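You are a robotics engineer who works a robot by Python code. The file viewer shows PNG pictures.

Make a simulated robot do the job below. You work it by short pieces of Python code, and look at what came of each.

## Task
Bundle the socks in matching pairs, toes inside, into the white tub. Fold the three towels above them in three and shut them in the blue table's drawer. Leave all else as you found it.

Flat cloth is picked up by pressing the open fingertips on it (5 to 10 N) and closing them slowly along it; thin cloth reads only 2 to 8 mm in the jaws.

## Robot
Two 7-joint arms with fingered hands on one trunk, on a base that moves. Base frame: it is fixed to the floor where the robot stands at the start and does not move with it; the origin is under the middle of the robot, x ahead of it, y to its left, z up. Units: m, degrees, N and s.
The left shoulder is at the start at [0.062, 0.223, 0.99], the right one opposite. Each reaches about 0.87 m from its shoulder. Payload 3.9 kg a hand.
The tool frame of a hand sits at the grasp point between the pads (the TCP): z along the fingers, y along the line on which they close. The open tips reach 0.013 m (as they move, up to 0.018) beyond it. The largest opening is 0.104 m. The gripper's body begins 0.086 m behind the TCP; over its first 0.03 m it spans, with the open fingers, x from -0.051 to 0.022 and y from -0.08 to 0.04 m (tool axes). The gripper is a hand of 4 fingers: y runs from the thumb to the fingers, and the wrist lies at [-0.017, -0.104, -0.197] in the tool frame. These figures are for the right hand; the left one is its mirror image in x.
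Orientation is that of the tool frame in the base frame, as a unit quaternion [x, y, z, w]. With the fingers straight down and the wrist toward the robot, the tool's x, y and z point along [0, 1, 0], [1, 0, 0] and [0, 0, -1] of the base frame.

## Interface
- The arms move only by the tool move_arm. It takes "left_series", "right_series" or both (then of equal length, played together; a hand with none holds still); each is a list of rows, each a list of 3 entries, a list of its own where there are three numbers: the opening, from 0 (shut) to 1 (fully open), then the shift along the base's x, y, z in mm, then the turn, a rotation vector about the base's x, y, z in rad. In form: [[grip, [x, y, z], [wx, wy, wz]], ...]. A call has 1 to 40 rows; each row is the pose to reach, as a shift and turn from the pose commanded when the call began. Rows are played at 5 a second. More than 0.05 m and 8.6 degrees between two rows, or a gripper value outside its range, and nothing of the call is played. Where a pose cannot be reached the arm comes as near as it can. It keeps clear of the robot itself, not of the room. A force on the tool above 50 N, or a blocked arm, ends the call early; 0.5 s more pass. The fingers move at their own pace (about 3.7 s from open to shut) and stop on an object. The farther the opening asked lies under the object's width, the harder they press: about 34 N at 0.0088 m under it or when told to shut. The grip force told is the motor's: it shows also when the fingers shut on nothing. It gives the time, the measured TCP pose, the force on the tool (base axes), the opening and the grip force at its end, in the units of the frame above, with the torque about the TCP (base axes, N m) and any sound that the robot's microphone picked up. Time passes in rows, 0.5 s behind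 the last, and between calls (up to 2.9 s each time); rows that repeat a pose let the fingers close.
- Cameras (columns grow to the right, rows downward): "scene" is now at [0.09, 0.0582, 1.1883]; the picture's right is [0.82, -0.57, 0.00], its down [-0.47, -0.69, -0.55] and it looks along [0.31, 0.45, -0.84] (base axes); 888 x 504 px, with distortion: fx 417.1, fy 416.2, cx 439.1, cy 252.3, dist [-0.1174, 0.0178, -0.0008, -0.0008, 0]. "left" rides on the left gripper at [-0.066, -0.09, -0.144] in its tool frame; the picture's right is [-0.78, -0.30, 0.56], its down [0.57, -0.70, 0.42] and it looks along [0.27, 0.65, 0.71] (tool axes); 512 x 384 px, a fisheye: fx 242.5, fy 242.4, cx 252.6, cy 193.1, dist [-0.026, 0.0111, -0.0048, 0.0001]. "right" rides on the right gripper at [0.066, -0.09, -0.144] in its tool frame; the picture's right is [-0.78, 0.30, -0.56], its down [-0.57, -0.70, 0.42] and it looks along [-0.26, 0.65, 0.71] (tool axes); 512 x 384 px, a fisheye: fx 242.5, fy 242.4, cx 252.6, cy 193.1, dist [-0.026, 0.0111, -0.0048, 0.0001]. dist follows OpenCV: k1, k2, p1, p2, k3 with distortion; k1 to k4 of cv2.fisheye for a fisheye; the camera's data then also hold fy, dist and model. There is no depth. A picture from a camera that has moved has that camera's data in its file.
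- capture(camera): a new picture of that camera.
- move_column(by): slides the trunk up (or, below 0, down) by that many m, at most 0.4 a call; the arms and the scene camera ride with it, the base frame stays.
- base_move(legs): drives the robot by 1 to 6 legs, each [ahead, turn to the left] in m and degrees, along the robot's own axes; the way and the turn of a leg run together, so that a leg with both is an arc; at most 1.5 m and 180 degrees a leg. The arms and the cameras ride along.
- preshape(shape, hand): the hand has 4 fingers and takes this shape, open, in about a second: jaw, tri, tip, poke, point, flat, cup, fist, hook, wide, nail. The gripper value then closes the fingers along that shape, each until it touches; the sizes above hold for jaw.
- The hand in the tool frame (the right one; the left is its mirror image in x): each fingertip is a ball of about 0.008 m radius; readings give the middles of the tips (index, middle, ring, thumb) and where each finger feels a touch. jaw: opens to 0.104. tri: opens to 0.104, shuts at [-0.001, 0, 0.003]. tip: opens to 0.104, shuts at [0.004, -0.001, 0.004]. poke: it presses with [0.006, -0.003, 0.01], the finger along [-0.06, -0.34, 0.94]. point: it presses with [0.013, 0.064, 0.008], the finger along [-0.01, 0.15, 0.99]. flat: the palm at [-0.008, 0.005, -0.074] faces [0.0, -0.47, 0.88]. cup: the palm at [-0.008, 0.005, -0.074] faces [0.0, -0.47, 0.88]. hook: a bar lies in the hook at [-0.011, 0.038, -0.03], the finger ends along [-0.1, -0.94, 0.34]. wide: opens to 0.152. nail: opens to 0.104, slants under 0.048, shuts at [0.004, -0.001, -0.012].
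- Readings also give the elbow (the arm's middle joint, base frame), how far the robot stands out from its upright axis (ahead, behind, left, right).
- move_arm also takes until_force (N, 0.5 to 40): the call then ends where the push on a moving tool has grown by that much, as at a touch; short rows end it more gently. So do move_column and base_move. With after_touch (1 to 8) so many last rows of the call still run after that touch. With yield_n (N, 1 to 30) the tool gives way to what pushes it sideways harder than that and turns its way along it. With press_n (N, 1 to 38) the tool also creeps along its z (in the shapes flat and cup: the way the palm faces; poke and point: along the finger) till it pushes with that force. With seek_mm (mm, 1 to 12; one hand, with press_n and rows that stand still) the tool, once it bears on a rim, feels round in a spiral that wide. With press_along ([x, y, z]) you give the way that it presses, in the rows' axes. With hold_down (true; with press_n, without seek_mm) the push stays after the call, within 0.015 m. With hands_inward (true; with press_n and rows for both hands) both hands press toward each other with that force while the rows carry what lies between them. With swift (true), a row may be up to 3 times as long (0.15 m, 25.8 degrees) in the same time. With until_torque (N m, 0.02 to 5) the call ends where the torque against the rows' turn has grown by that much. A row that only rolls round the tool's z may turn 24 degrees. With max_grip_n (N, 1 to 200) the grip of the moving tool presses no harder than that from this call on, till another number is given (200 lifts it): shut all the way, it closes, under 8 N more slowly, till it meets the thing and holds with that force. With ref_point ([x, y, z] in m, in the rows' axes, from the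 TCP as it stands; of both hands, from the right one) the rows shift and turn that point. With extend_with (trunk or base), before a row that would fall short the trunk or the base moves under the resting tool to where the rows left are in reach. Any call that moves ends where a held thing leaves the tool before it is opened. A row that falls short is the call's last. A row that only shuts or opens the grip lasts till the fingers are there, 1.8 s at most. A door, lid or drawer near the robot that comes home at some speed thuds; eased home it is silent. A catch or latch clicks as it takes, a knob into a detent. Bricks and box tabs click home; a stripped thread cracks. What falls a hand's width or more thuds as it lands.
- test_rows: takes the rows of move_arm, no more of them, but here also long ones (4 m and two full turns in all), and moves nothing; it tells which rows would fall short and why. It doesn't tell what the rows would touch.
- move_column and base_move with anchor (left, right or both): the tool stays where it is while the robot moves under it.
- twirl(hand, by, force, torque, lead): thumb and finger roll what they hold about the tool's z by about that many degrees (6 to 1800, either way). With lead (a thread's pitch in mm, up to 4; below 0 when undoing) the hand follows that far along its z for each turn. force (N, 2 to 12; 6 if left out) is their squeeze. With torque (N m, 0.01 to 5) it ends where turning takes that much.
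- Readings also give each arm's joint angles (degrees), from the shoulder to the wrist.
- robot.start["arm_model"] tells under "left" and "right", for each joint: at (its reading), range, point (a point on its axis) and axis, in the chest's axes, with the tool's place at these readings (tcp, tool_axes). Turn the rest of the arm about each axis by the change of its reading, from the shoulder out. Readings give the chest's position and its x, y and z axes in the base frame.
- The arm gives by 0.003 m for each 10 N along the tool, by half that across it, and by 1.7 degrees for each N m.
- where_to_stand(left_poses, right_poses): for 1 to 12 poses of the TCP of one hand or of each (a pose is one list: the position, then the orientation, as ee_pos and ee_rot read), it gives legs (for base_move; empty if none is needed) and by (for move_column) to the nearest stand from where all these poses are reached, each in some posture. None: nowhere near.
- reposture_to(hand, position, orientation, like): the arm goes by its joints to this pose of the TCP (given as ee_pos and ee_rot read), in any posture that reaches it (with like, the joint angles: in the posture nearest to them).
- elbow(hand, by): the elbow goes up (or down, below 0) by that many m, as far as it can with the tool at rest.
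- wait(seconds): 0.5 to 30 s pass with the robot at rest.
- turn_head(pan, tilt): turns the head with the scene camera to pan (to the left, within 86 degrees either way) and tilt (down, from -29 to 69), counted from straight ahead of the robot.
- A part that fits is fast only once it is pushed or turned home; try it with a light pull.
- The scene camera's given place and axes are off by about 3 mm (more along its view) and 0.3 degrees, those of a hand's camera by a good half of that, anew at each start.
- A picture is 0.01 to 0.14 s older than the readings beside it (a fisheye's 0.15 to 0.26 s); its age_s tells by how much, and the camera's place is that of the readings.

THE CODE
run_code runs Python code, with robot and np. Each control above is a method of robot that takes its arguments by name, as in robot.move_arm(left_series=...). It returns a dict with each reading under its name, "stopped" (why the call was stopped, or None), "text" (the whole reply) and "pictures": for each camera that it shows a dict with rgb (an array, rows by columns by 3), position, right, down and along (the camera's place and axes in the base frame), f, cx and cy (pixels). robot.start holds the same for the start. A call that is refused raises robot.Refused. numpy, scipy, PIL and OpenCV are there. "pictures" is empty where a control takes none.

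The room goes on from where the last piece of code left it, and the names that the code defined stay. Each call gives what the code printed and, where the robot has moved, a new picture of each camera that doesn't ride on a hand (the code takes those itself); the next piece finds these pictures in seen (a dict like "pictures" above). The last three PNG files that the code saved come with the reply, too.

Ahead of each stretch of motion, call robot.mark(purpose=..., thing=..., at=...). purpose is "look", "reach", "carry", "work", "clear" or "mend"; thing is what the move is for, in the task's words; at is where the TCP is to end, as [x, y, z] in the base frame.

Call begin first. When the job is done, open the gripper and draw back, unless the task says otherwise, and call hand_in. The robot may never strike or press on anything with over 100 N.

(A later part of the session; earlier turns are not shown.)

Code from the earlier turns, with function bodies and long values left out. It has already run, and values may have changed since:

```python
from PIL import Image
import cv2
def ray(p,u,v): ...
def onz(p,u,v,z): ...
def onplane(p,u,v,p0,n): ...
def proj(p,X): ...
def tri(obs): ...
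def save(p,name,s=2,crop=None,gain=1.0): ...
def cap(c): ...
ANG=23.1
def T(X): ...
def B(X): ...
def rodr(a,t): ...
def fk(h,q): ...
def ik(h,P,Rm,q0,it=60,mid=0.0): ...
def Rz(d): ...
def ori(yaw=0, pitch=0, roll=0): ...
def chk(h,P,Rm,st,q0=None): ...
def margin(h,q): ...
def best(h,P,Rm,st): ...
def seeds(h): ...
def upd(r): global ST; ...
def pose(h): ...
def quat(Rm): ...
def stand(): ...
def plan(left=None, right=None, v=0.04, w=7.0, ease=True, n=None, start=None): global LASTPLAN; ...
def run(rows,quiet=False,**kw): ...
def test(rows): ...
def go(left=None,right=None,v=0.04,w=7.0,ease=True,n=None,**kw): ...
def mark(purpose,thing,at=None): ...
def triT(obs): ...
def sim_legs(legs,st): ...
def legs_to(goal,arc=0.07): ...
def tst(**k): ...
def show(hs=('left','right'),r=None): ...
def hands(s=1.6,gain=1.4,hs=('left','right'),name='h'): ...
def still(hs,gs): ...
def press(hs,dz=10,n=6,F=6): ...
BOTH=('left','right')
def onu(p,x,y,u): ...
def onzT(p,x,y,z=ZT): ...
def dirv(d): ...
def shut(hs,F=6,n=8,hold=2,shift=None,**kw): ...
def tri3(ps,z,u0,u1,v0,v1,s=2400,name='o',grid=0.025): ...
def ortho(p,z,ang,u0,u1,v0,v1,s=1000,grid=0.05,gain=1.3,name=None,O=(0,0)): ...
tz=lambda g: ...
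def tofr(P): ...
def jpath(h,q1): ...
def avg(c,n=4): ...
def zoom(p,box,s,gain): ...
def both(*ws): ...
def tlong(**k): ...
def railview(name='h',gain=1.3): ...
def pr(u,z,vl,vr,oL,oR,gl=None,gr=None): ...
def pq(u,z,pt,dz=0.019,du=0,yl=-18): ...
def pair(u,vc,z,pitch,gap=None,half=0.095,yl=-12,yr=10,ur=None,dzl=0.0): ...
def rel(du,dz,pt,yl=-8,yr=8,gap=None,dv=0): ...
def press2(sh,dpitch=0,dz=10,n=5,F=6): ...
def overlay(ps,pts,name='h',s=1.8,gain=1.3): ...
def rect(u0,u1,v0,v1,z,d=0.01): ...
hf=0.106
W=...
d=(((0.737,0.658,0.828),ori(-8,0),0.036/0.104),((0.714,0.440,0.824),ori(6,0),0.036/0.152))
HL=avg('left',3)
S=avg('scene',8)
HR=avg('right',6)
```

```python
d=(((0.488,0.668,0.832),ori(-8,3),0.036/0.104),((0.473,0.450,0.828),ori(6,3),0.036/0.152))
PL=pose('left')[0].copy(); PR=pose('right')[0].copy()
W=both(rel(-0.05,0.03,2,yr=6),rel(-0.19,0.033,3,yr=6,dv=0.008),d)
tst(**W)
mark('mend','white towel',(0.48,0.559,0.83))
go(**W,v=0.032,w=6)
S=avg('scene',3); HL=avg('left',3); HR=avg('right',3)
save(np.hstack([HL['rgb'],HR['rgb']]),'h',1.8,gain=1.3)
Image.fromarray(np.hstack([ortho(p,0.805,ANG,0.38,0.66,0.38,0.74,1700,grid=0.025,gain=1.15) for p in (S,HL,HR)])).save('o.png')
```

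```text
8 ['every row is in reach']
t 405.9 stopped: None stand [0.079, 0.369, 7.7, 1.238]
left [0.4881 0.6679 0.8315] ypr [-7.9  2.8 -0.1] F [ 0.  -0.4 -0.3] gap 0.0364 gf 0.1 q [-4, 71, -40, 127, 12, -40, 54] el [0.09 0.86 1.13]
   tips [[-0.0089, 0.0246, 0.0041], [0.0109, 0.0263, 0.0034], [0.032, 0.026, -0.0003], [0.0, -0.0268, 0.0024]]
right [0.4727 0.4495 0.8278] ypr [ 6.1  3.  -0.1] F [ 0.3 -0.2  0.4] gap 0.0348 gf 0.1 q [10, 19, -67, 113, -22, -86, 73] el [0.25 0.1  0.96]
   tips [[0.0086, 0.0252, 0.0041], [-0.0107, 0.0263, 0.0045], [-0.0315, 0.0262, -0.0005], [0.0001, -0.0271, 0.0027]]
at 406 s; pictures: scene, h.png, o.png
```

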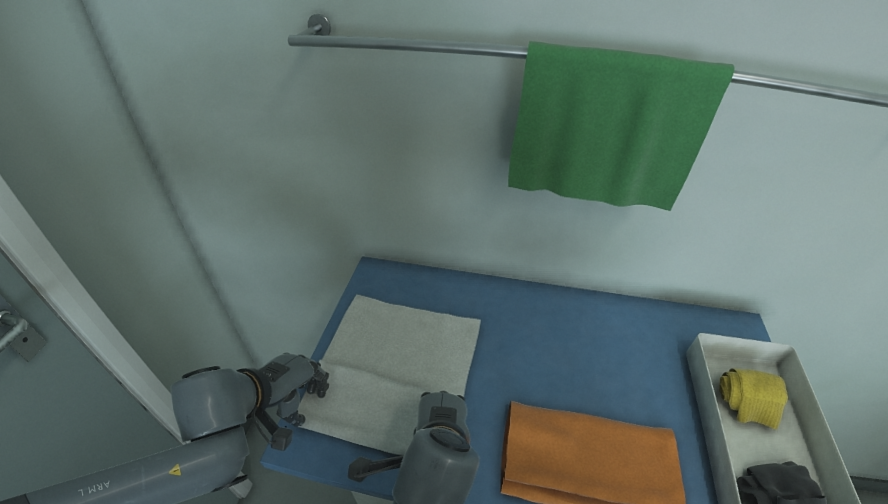

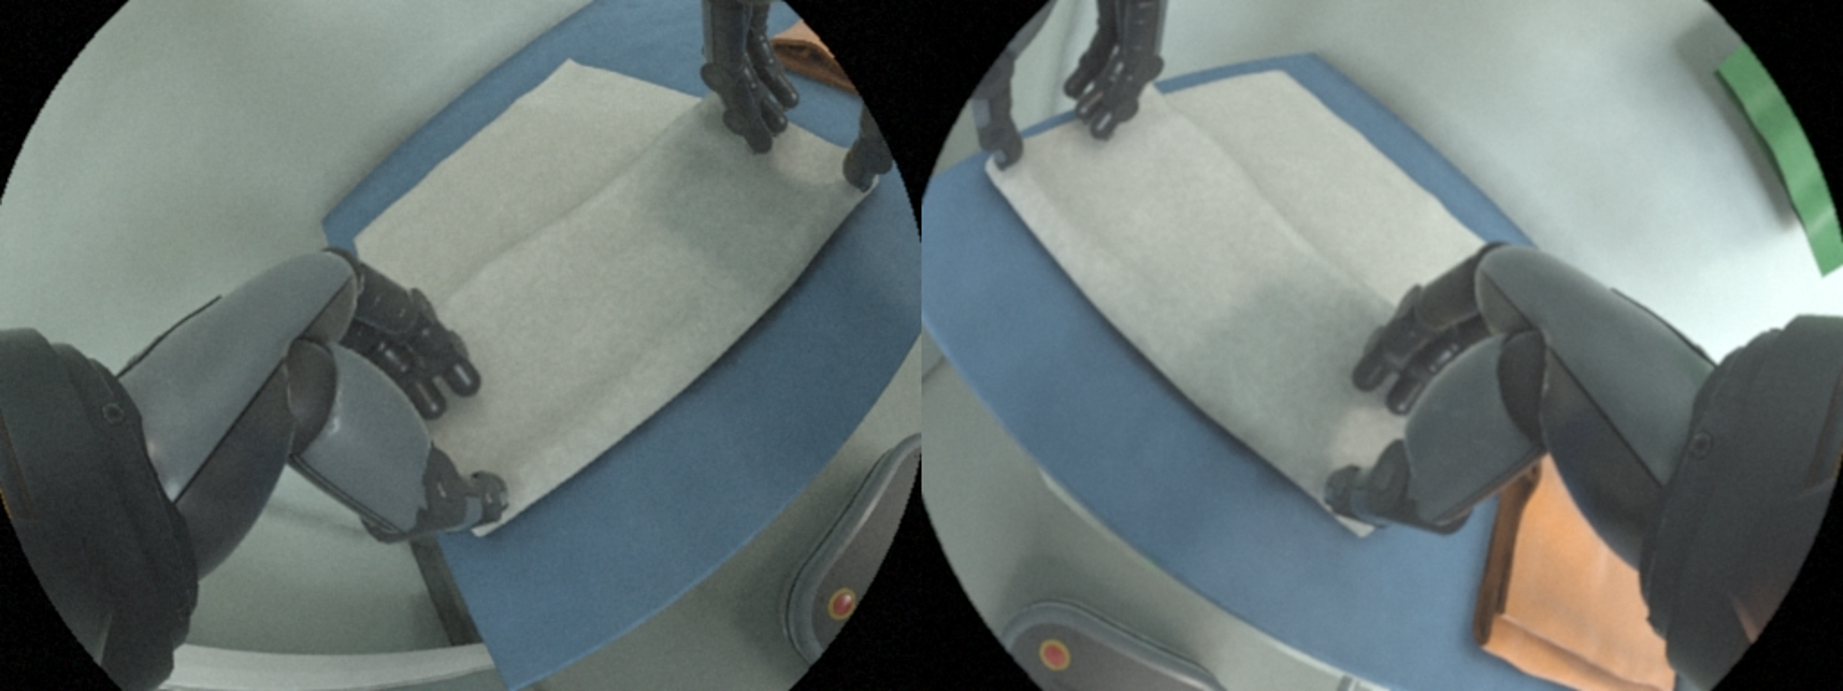

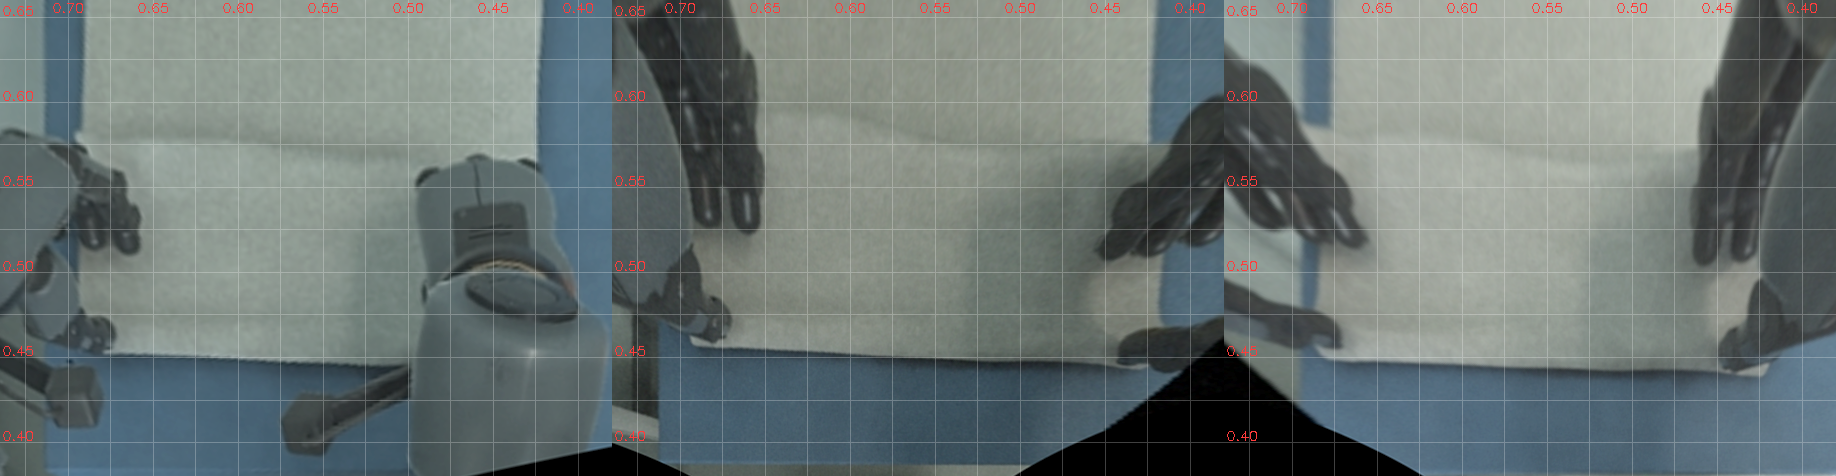

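```python
mark('mend','white towel',(0.475,0.559,0.815))
press2({'left':[-0.009,-0.001,0],'right':[-0.009,0,0]},dz=10)
shut(BOTH,6,n=7,shift=[0.004,0,0],max_grip_n=16)
hands(1.8,1.3);
```

```text
t 407.1 stopped: None stand [0.079, 0.369, 7.7, 1.238]
left [0.4798 0.6669 0.8174] ypr [-8.   3.4  0.1] F [0.9 1.  6.1] gap 0.0367 gf 0.1 q [-6, 69, -41, 125, 9, -39, 55] el [0.08 0.86 1.12]
   tips [[-0.0089, 0.0246, 0.0041], [0.0113, 0.0252, 0.0033], [0.032, 0.026, -0.0003], [0.0, -0.0268, 0.0024]]
right [0.464  0.4499 0.8132] ypr [6.1 3.4 0. ] F [ 0.8 -0.8  5.8] gap 0.0351 gf 0.1 q [9, 20, -68, 111, -24, -84, 75] el [0.24 0.09 0.96]
   tips [[0.0086, 0.0252, 0.0041], [-0.0107, 0.0263, 0.0045], [-0.0315, 0.0262, -0.0005], [0.0001, -0.0271, 0.0027]]
  | left_mean force: [0.54, 1.12, 4.93]
  | right_mean force: [1.12, -0.05, 4.38]
t 409.8 stopped: None stand [0.079, 0.369, 7.7, 1.238]
left [0.4832 0.6658 0.8175] ypr [-8.   3.3 -0.1] F [ 1.2 -2.3  5.9] gap 0.0091 gf 16.3 q [-5, 69, -41, 125, 10, -39, 54] el [0.08 0.86 1.12]
   tips [[-0.0078, 0.0107, 0.0023], [0.0106, 0.0123, 0.0031], [0.03, 0.0078, -0.0004], [-0.0021, -0.0061, 0.0007]]
right [0.4674 0.4509 0.8128] ypr [6.2 3.3 0.1] F [-0.5  0.8  6.2] gap 0.0143 gf 16.1 q [9, 19, -68, 111, -24, -84, 75] el [0.25 0.1  0.96]
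   tips [[0.0084, 0.0134, 0.003], [-0.0113, 0.0143, 0.0037], [-0.0302, 0.0095, -0.0004], [0.0025, -0.0086, 0.0006]]
  | left_mean force: [1.08, -1.82, 6.31]
  | right_mean force: [-0.71, 0.57, 6.12]
at 410 s; pictures: scene, h.png
```

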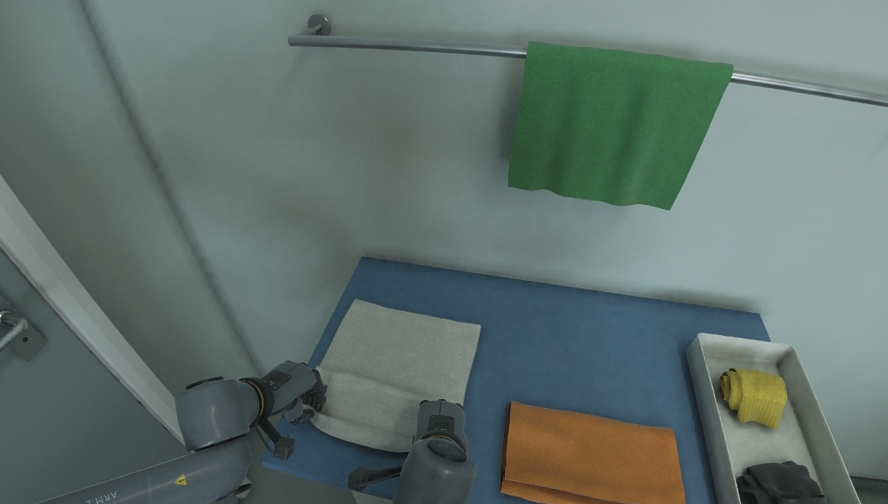

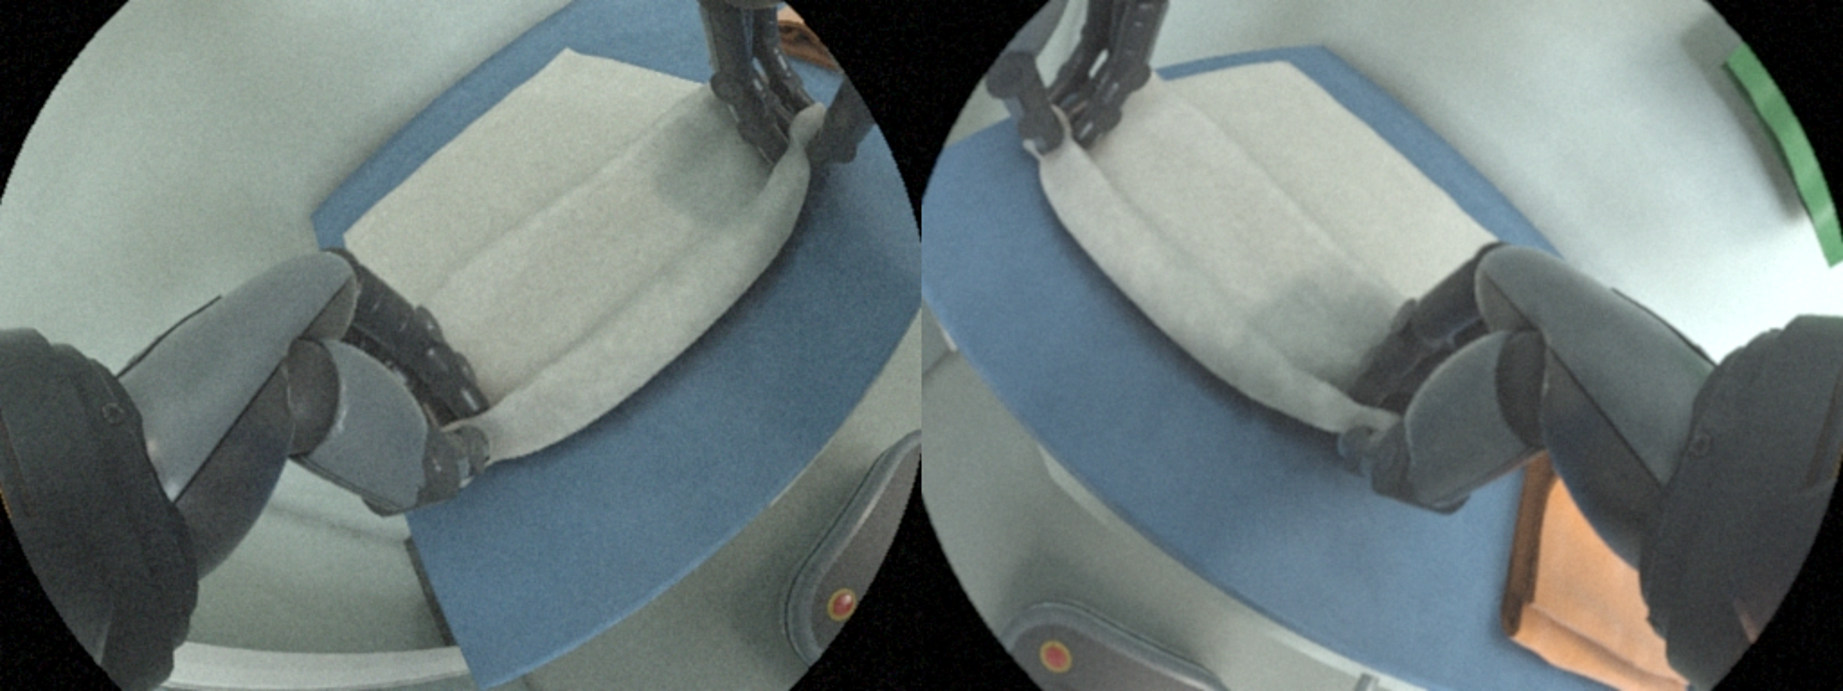

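```python
PL=pose('left')[0].copy(); PR=pose('right')[0].copy()
mark('mend','white towel',(0.58,0.559,0.97))
go(**both(rel(0.012,0.035,5,yr=6),rel(0.06,0.10,10,yr=6),rel(0.112,0.16,14,yr=6)),v=0.028,w=6)
hands(1.8,1.3);
```

```text
t 412.3 stopped: None stand [0.079, 0.369, 7.7, 1.238]
left [0.5954 0.6674 0.9737] ypr [-7.6 13.7 -0.3] F [ 0.1 -0.9 -0.1] gap 0.006 gf 16.1 q [13, 74, -34, 128, 27, -45, 52] el [0.15 0.88 1.15]
   tips [[-0.0083, 0.0115, 0.0043], [0.0106, 0.0098, 0.0032], [0.0298, 0.0043, -0.0001], [-0.0008, -0.0048, 0.0011]]
right [0.5796 0.4499 0.9698] ypr [ 5.9 13.7  0.1] F [ 0.1  0.8 -0.3] gap 0.0125 gf 16.4 q [24, 16, -55, 117, -17, -93, 62] el [0.32 0.13 0.99]
   tips [[0.0084, 0.0134, 0.003], [-0.0115, 0.0137, 0.0045], [-0.0295, 0.0086, -0.0005], [0.0019, -0.0071, 0.0008]]
at 413 s; pictures: scene, h.png
```

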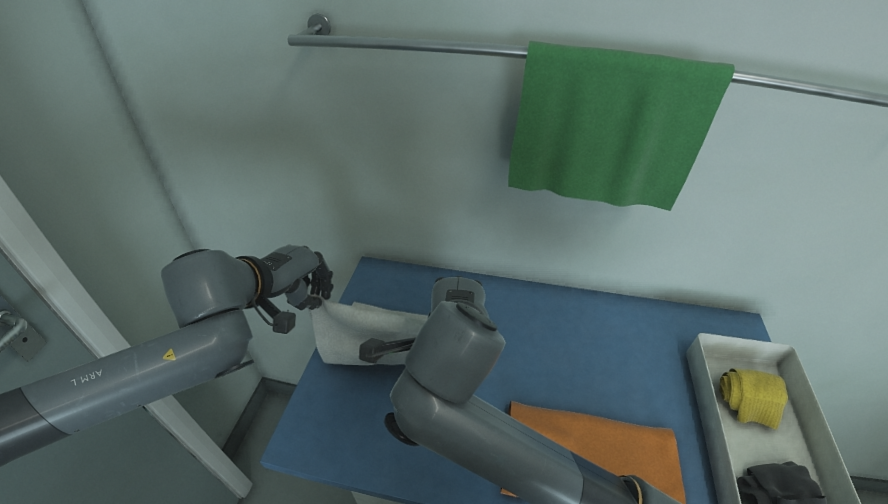

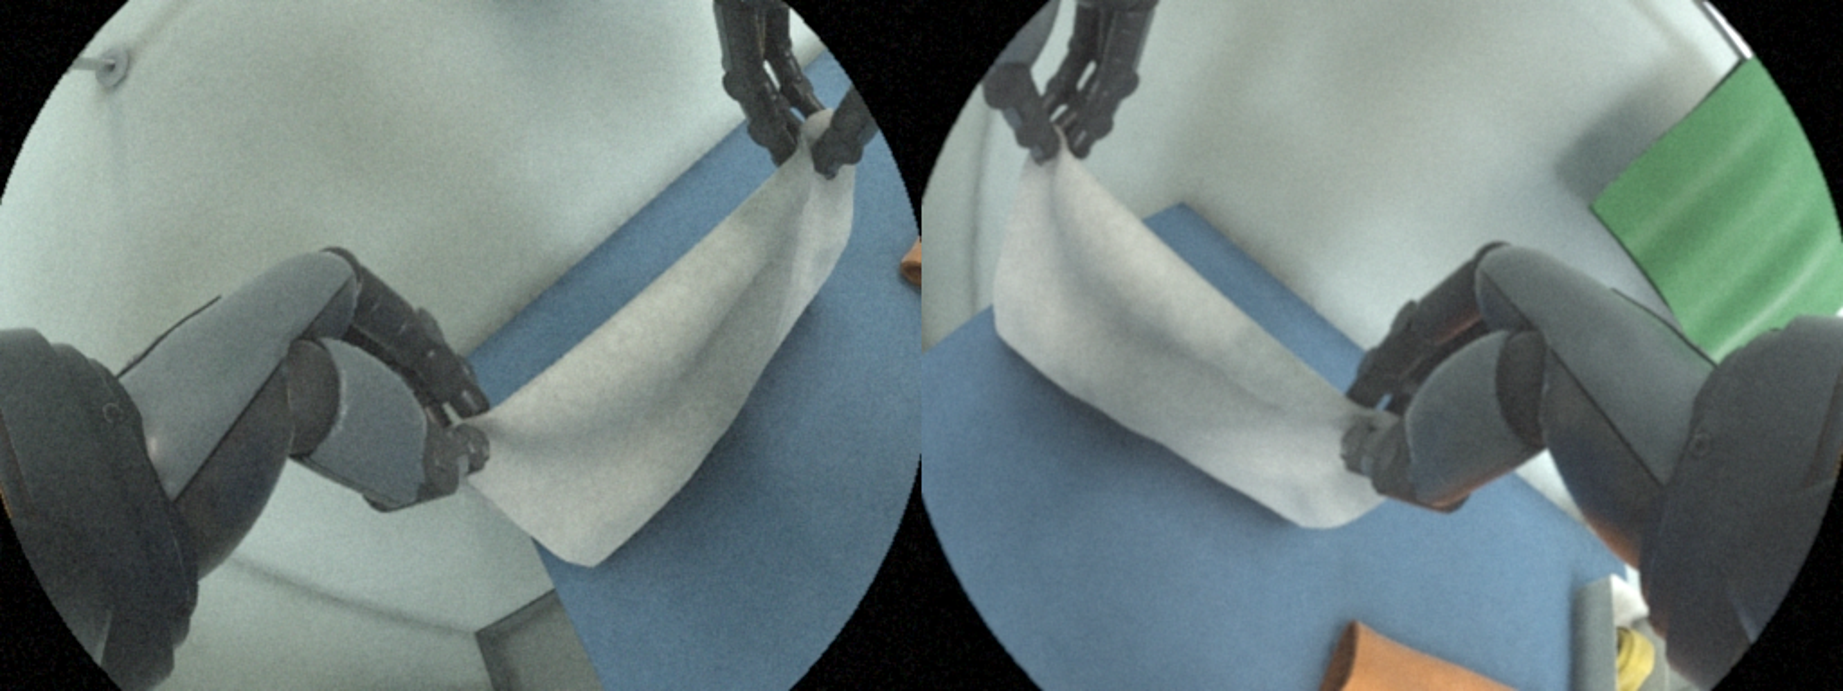

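```python
mark('mend','white towel',(0.457,0.559,0.822))
go(**both(rel(0.085,0.13,13,yr=6),rel(0.03,0.07,12,yr=6),rel(-0.018,0.009,10,yr=6)),v=0.022,w=6)
S=avg('scene',3); HL=avg('left',3); HR=avg('right',3)
save(np.hstack([HL['rgb'],HR['rgb']]),'h',1.8,gain=1.3)
Image.fromarray(np.hstack([ortho(p,0.803,ANG,0.38,0.78,0.38,0.74,1700,grid=0.025,gain=1.15) for p in (S,HL,HR)])).save('o.png')
```

```text
t 415.5 stopped: None stand [0.079, 0.369, 7.7, 1.238]
left [0.464  0.6653 0.8265] ypr [-8.2 10.4  0. ] F [ 0.1 -0.6  0.3] gap 0.006 gf 15.6 q [-19, 66, -33, 127, -5, -32, 59] el [0.03 0.85 1.11]
   tips [[-0.0083, 0.0115, 0.0043], [0.0106, 0.0098, 0.0032], [0.0298, 0.0043, -0.0001], [-0.0008, -0.0048, 0.0011]]
right [0.4489 0.4516 0.8213] ypr [ 5.8 10.  -0.1] F [ 0.3 -0.   0.2] gap 0.0122 gf 15.7 q [7, 21, -73, 112, -34, -84, 80] el [0.23 0.09 0.96]
   tips [[0.0084, 0.0134, 0.003], [-0.0115, 0.0137, 0.0045], [-0.0295, 0.0086, -0.0005], [0.0021, -0.0076, 0.0007]]
at 415 s; pictures: scene, h.png, o.png
```

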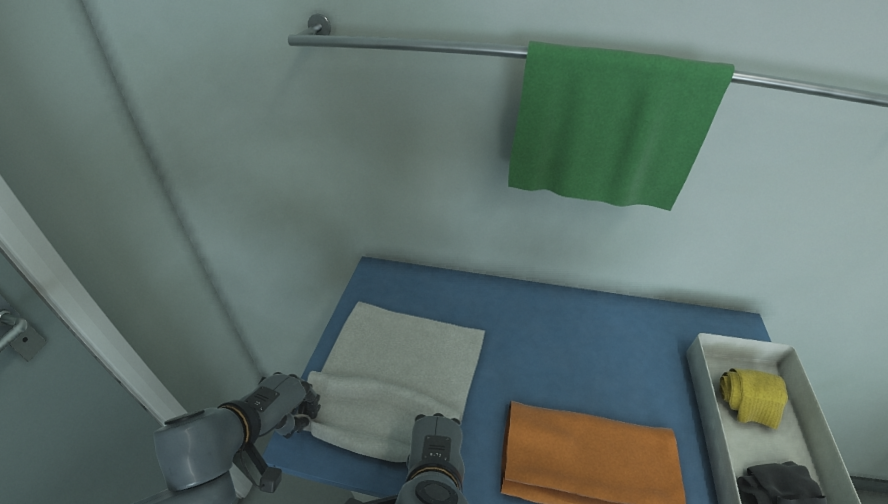

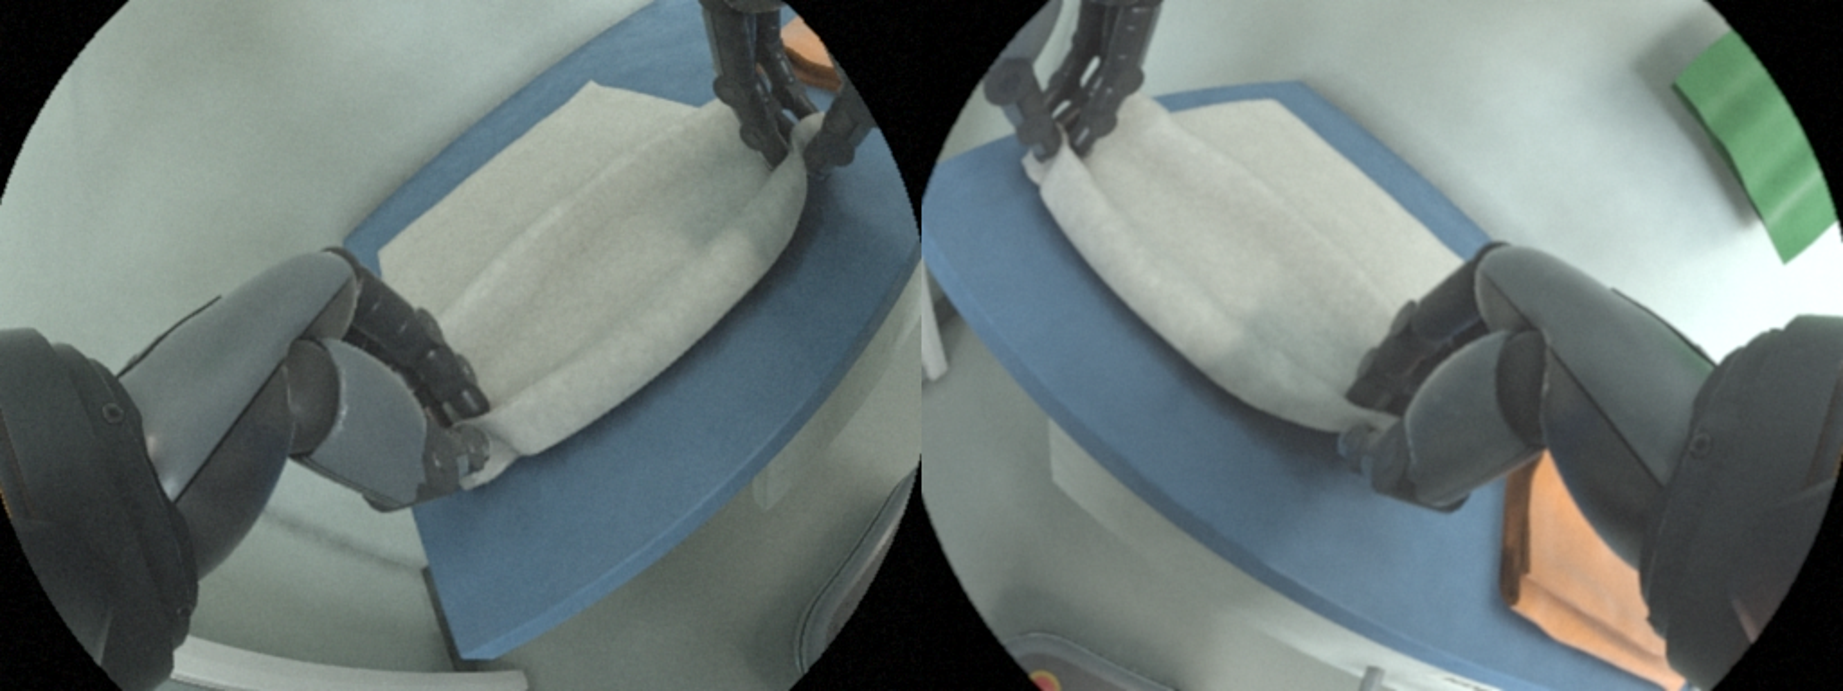

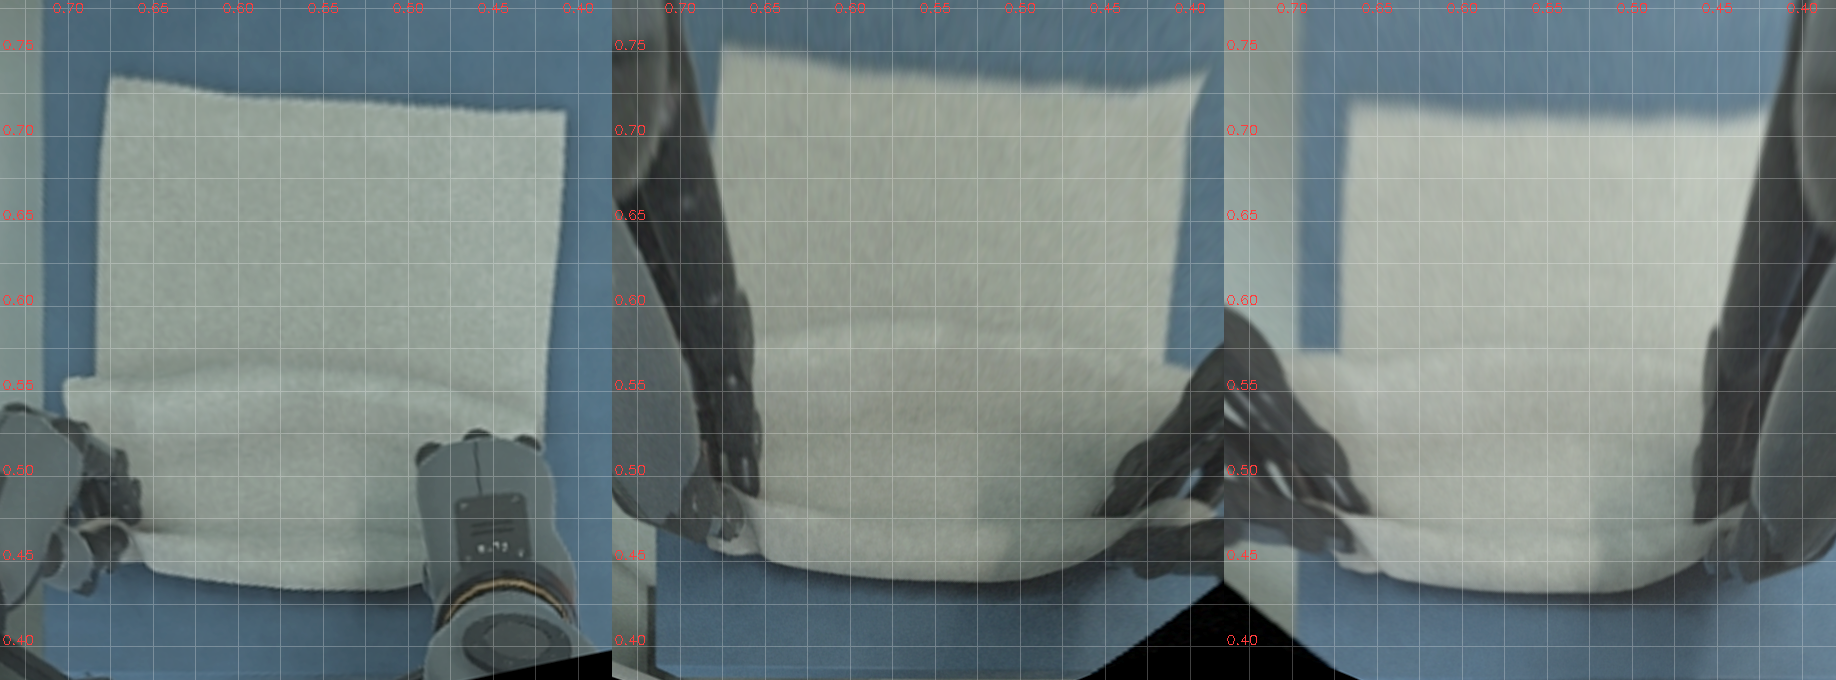

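```python
S=avg('scene',8); HR=avg('right',8); HL=avg('left',8)
def enh(p,box,s):
    im=p['rgb'][box[1]:box[3],box[0]:box[2]].astype(float); lo,hi=np.percentile(im,[8,99.7]); im=np.clip((im-lo)/(hi-lo),0,1)**1.6*255
    return cv2.resize(im.astype(np.uint8),None,fx=s,fy=s,interpolation=cv2.INTER_CUBIC)
Image.fromarray(enh(S,(290,340,480,480),7)).save('s.png')
Image.fromarray(np.hstack([enh(HL,(220,30,470,270),3.6),enh(HR,(40,30,290,270),3.6)])).save('h.png')
```

```text
at 415 s; pictures: s.png, h.png
```

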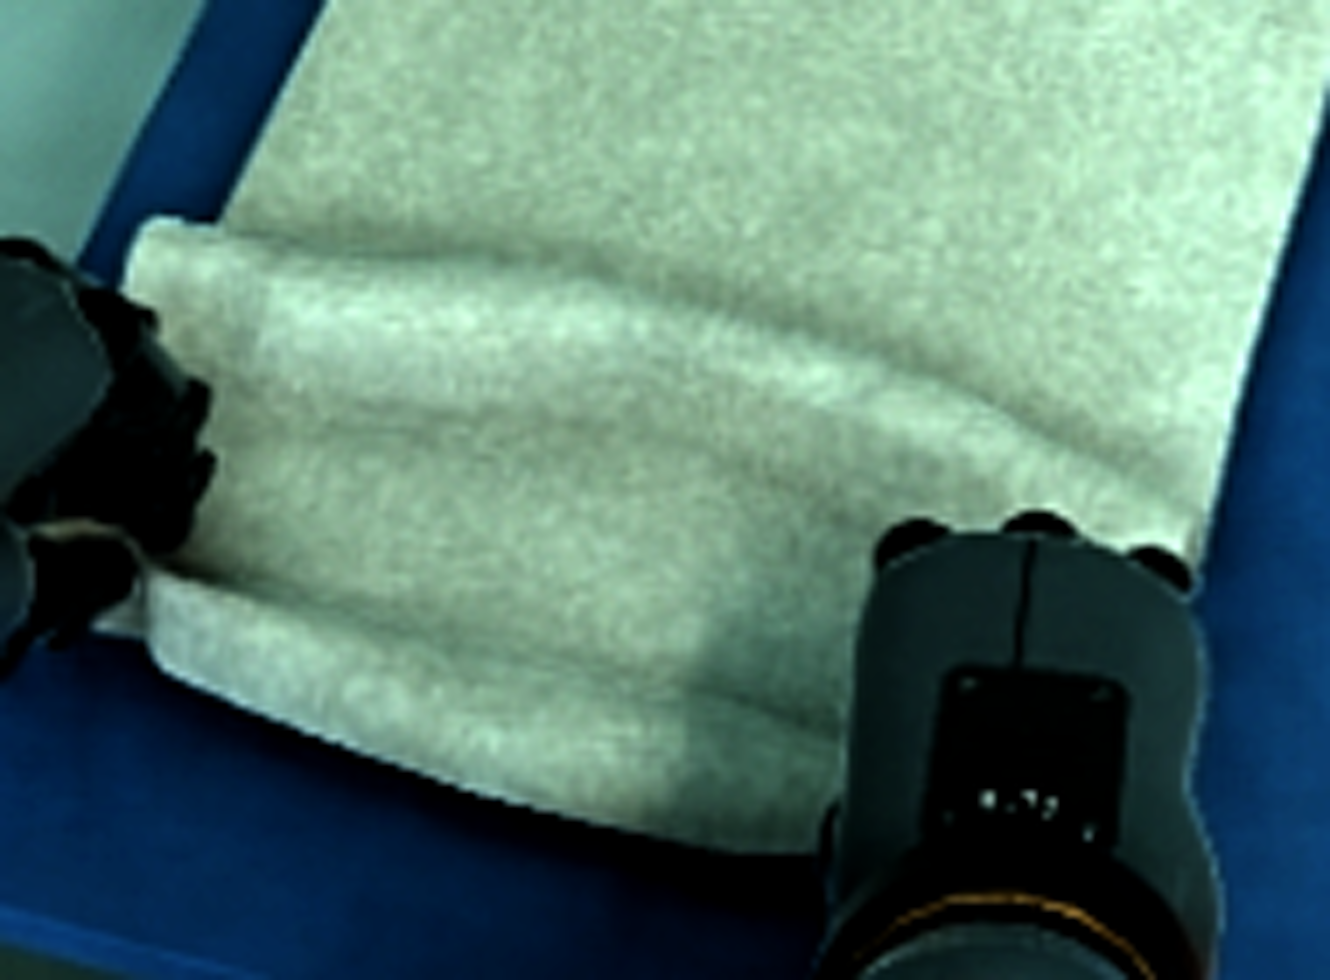

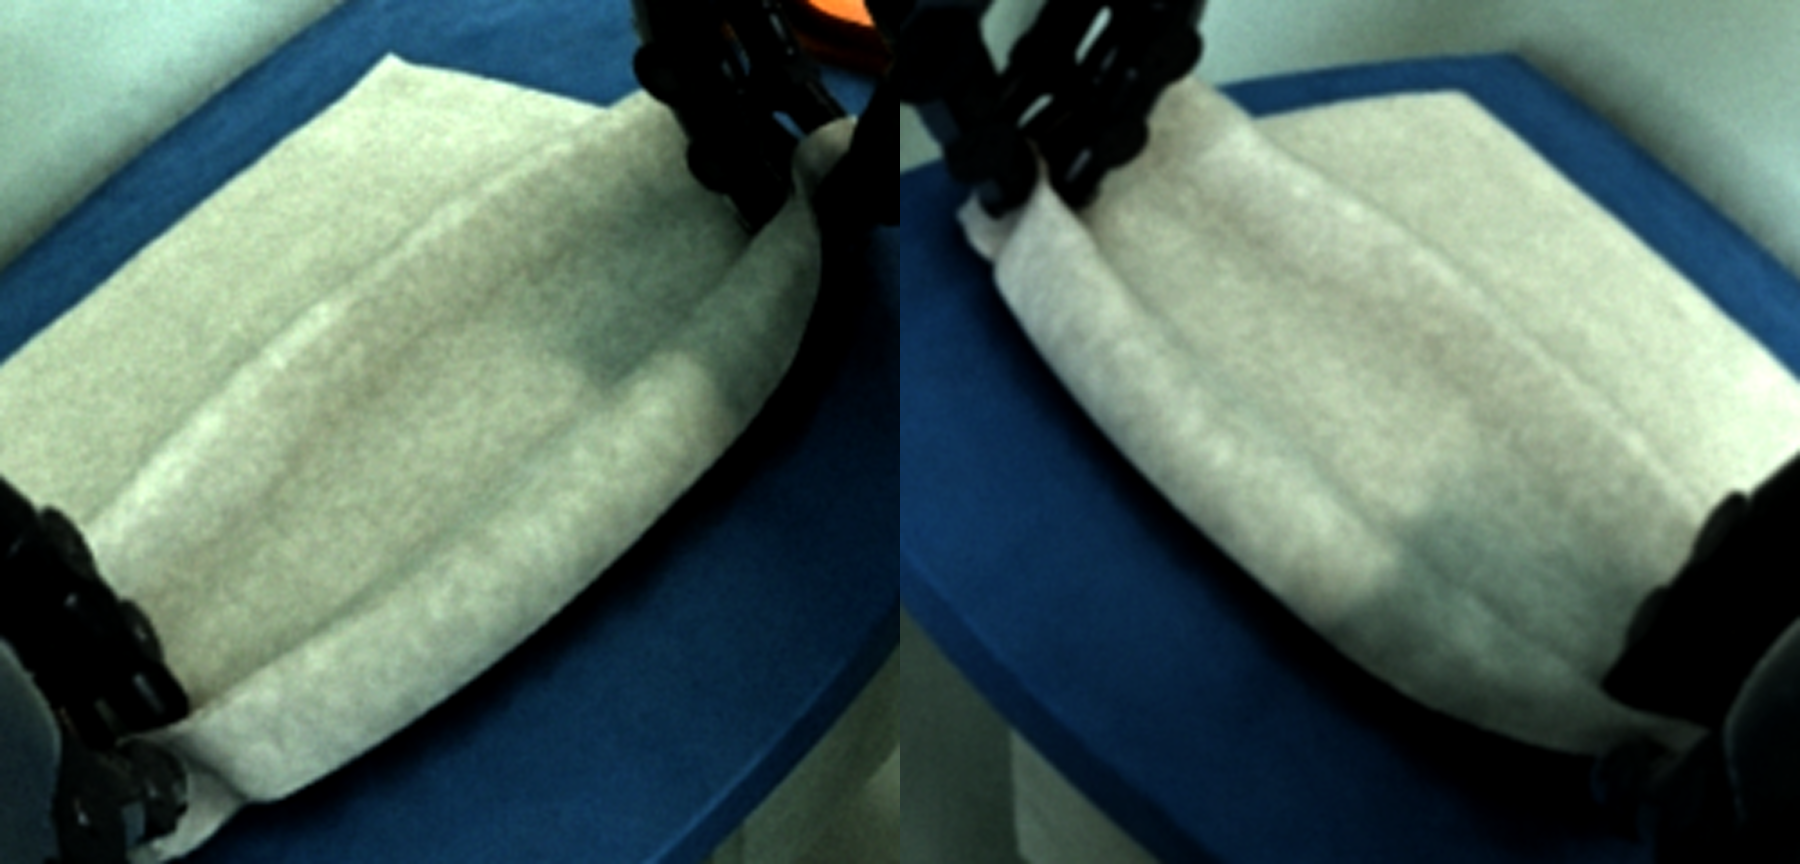

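```python
PL=pose('left')[0].copy(); PR=pose('right')[0].copy()
W=both(rel(0.035,0.045,10,yr=6),rel(0.12,0.135,14,yr=6,dv=-0.003),rel(0.225,0.185,18,yr=6,dv=-0.008))
tst(**W)
mark('mend','white towel',(0.68,0.55,1.008))
go(**W,v=0.034,w=6)
S=avg('scene',4); save(S,'s',5,crop=(280,200,540,400),gain=1.5)
hands(1.8,1.3);
```

```text
9 ['every row is in reach']
t 418.8 stopped: None stand [0.079, 0.369, 7.7, 1.238]
left [0.6896 0.6583 1.0111] ypr [-8.  17.9 -0.1] F [ 0.3 -0.5 -0.6] gap 0.006 gf 16.0 q [30, 63, -39, 114, 32, -47, 45] el [0.22 0.85 1.13]
   tips [[-0.0083, 0.0115, 0.0043], [0.0106, 0.0098, 0.0032], [0.0298, 0.0043, -0.0001], [-0.0008, -0.0048, 0.0011]]
right [0.6748 0.4429 1.0061] ypr [ 6.2 18.2 -0.3] F [ 0.1  0.1 -0.1] gap 0.0122 gf 16.6 q [33, 18, -46, 107, -10, -84, 58] el [0.37 0.13 1.01]
   tips [[0.0078, 0.013, 0.0037], [-0.0115, 0.0137, 0.0045], [-0.0295, 0.0086, -0.0005], [0.0017, -0.0066, -0.0002]]
at 419 s; pictures: scene, s.png, h.png
```

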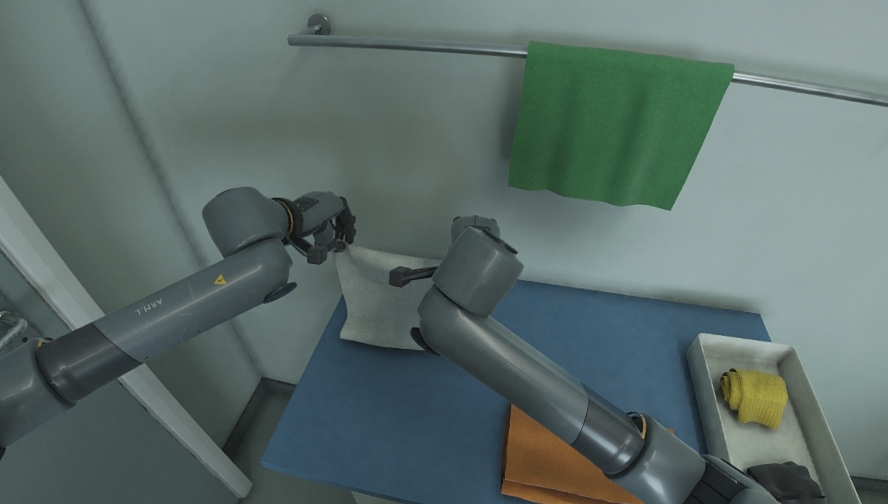

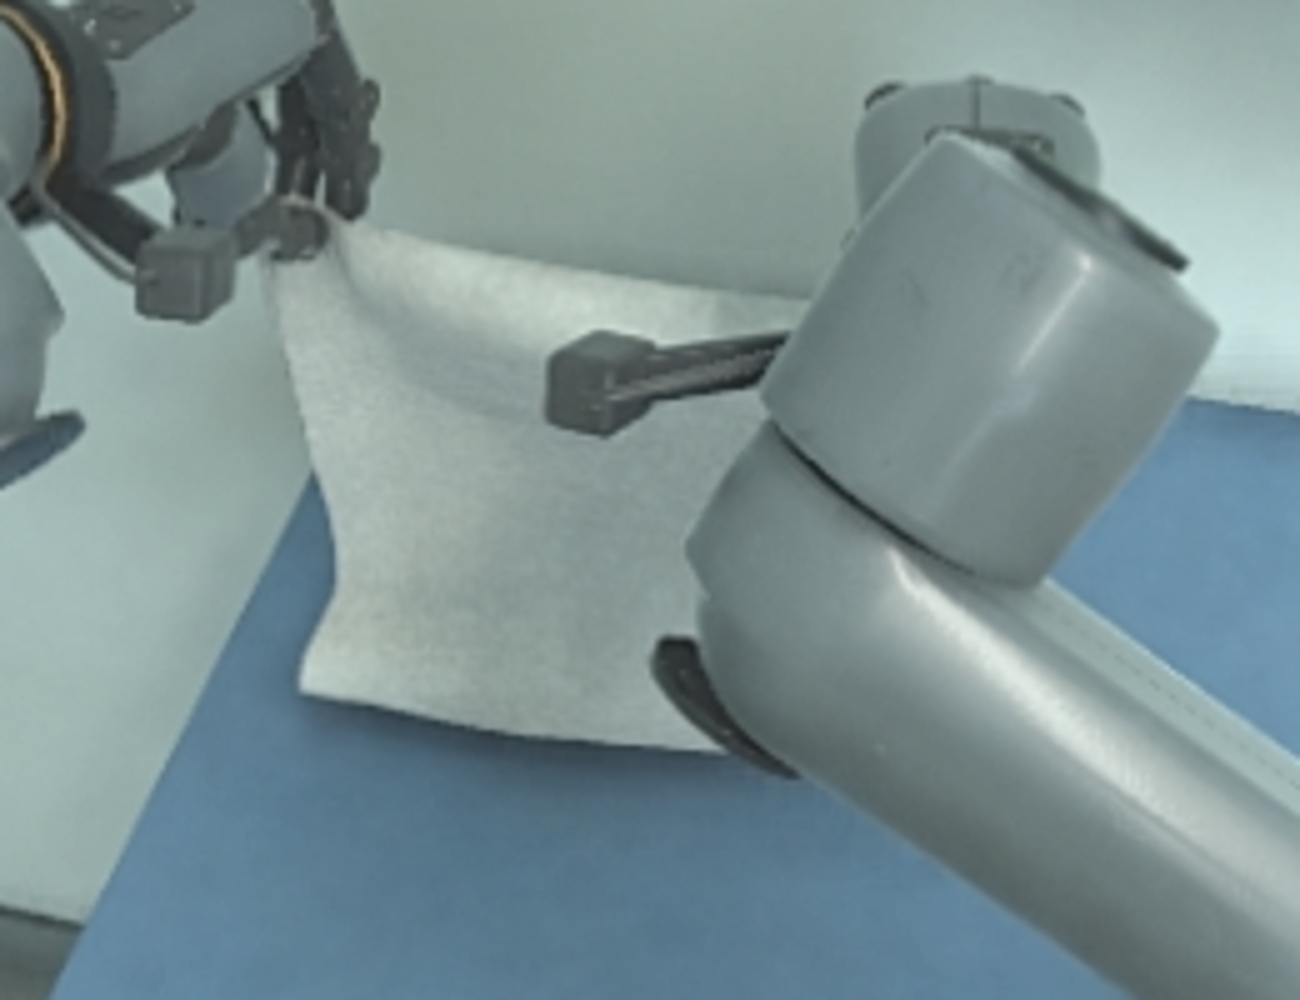

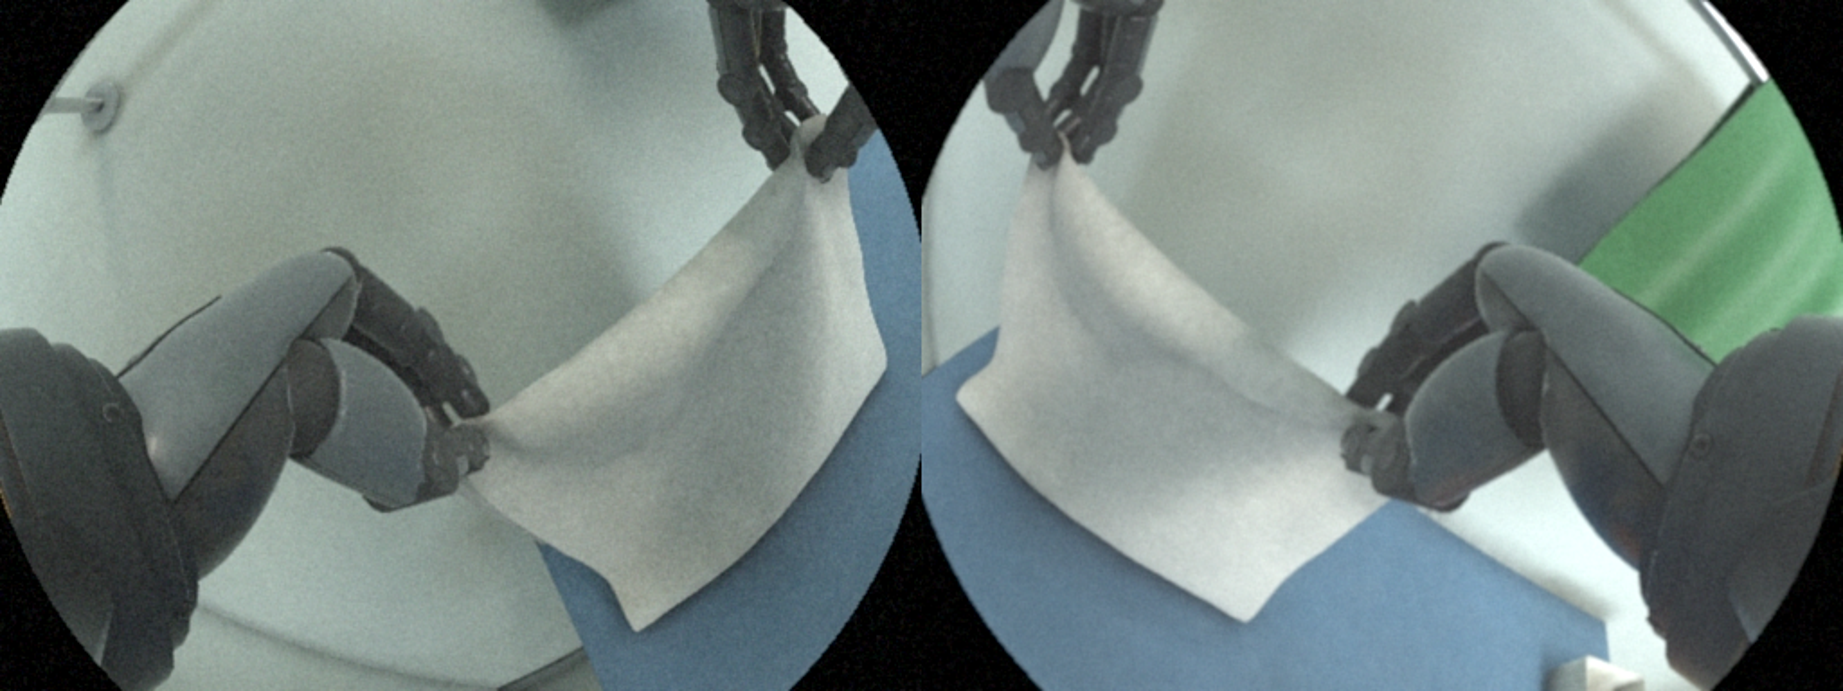

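```python
HL=avg('left',2); HR=avg('right',2)
print(triT([(S,280+337/5,200+585/5),(HL,607/1.8,578/1.8),(HR,(993-921)/1.8,362/1.8)]))
print(triT([(S,280+300/5,200+688/5),(HL,637/1.8,630/1.8),(HR,(957-921)/1.8,399/1.8)]))
```

```text
(array([0.689, 0.678, 0.802]), [0.0042, 0.0042, 0.0059])
(array([0.643, 0.678, 0.792]), [0.0046, 0.0013, 0.0054])
at 419 s; pictures: none, as the robot has not moved
```

```python
W=both(rel(0.15,0.11,14,yr=6,dv=-0.005),rel(0.112,0.07,12,yr=6,dv=-0.004),rel(0.04,0.053,11,yr=6,dv=-0.001),rel(-0.006,0.002,10,yr=6))
tst(**W)
mark('mend','white towel',(0.45,0.559,0.825))
go(**W,v=0.022,w=6)
S=avg('scene',6); HL=avg('left',4); HR=avg('right',4)
Image.fromarray(enh(S,(290,290,500,480),5)).save('s.png')
save(np.hstack([HL['rgb'],HR['rgb']]),'h',1.8,gain=1.3)
Image.fromarray(np.hstack([ortho(p,0.803,ANG,0.38,0.78,0.38,0.74,1700,grid=0.025,gain=1.15) for p in (S,HL,HR)])).save('o.png')
```

```text
9 ['every row is in reach']
t 422.6 stopped: None stand [0.079, 0.369, 7.7, 1.238]
left [0.4574 0.6654 0.8287] ypr [-7.9 10.2  0.1] F [ 0.4 -0.4  0.5] gap 0.0057 gf 16.3 q [-20, 67, -32, 128, -5, -32, 59] el [0.03 0.85 1.11]
   tips [[-0.0083, 0.0107, 0.0038], [0.0106, 0.0098, 0.0032], [0.0298, 0.0043, -0.0001], [-0.0008, -0.0048, 0.0011]]
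right [0.4419 0.4516 0.8239] ypr [6.2 9.9 0.2] F [ 0.3 -0.2  0.2] gap 0.0094 gf 16.0 q [6, 21, -73, 113, -35, -84, 79] el [0.23 0.09 0.96]
   tips [[0.0082, 0.0125, 0.004], [-0.0115, 0.0137, 0.0045], [-0.03, 0.0066, -0.0002], [0.0021, -0.0081, 0.0007]]
at 423 s; pictures: scene, s.png, h.png, o.png
```

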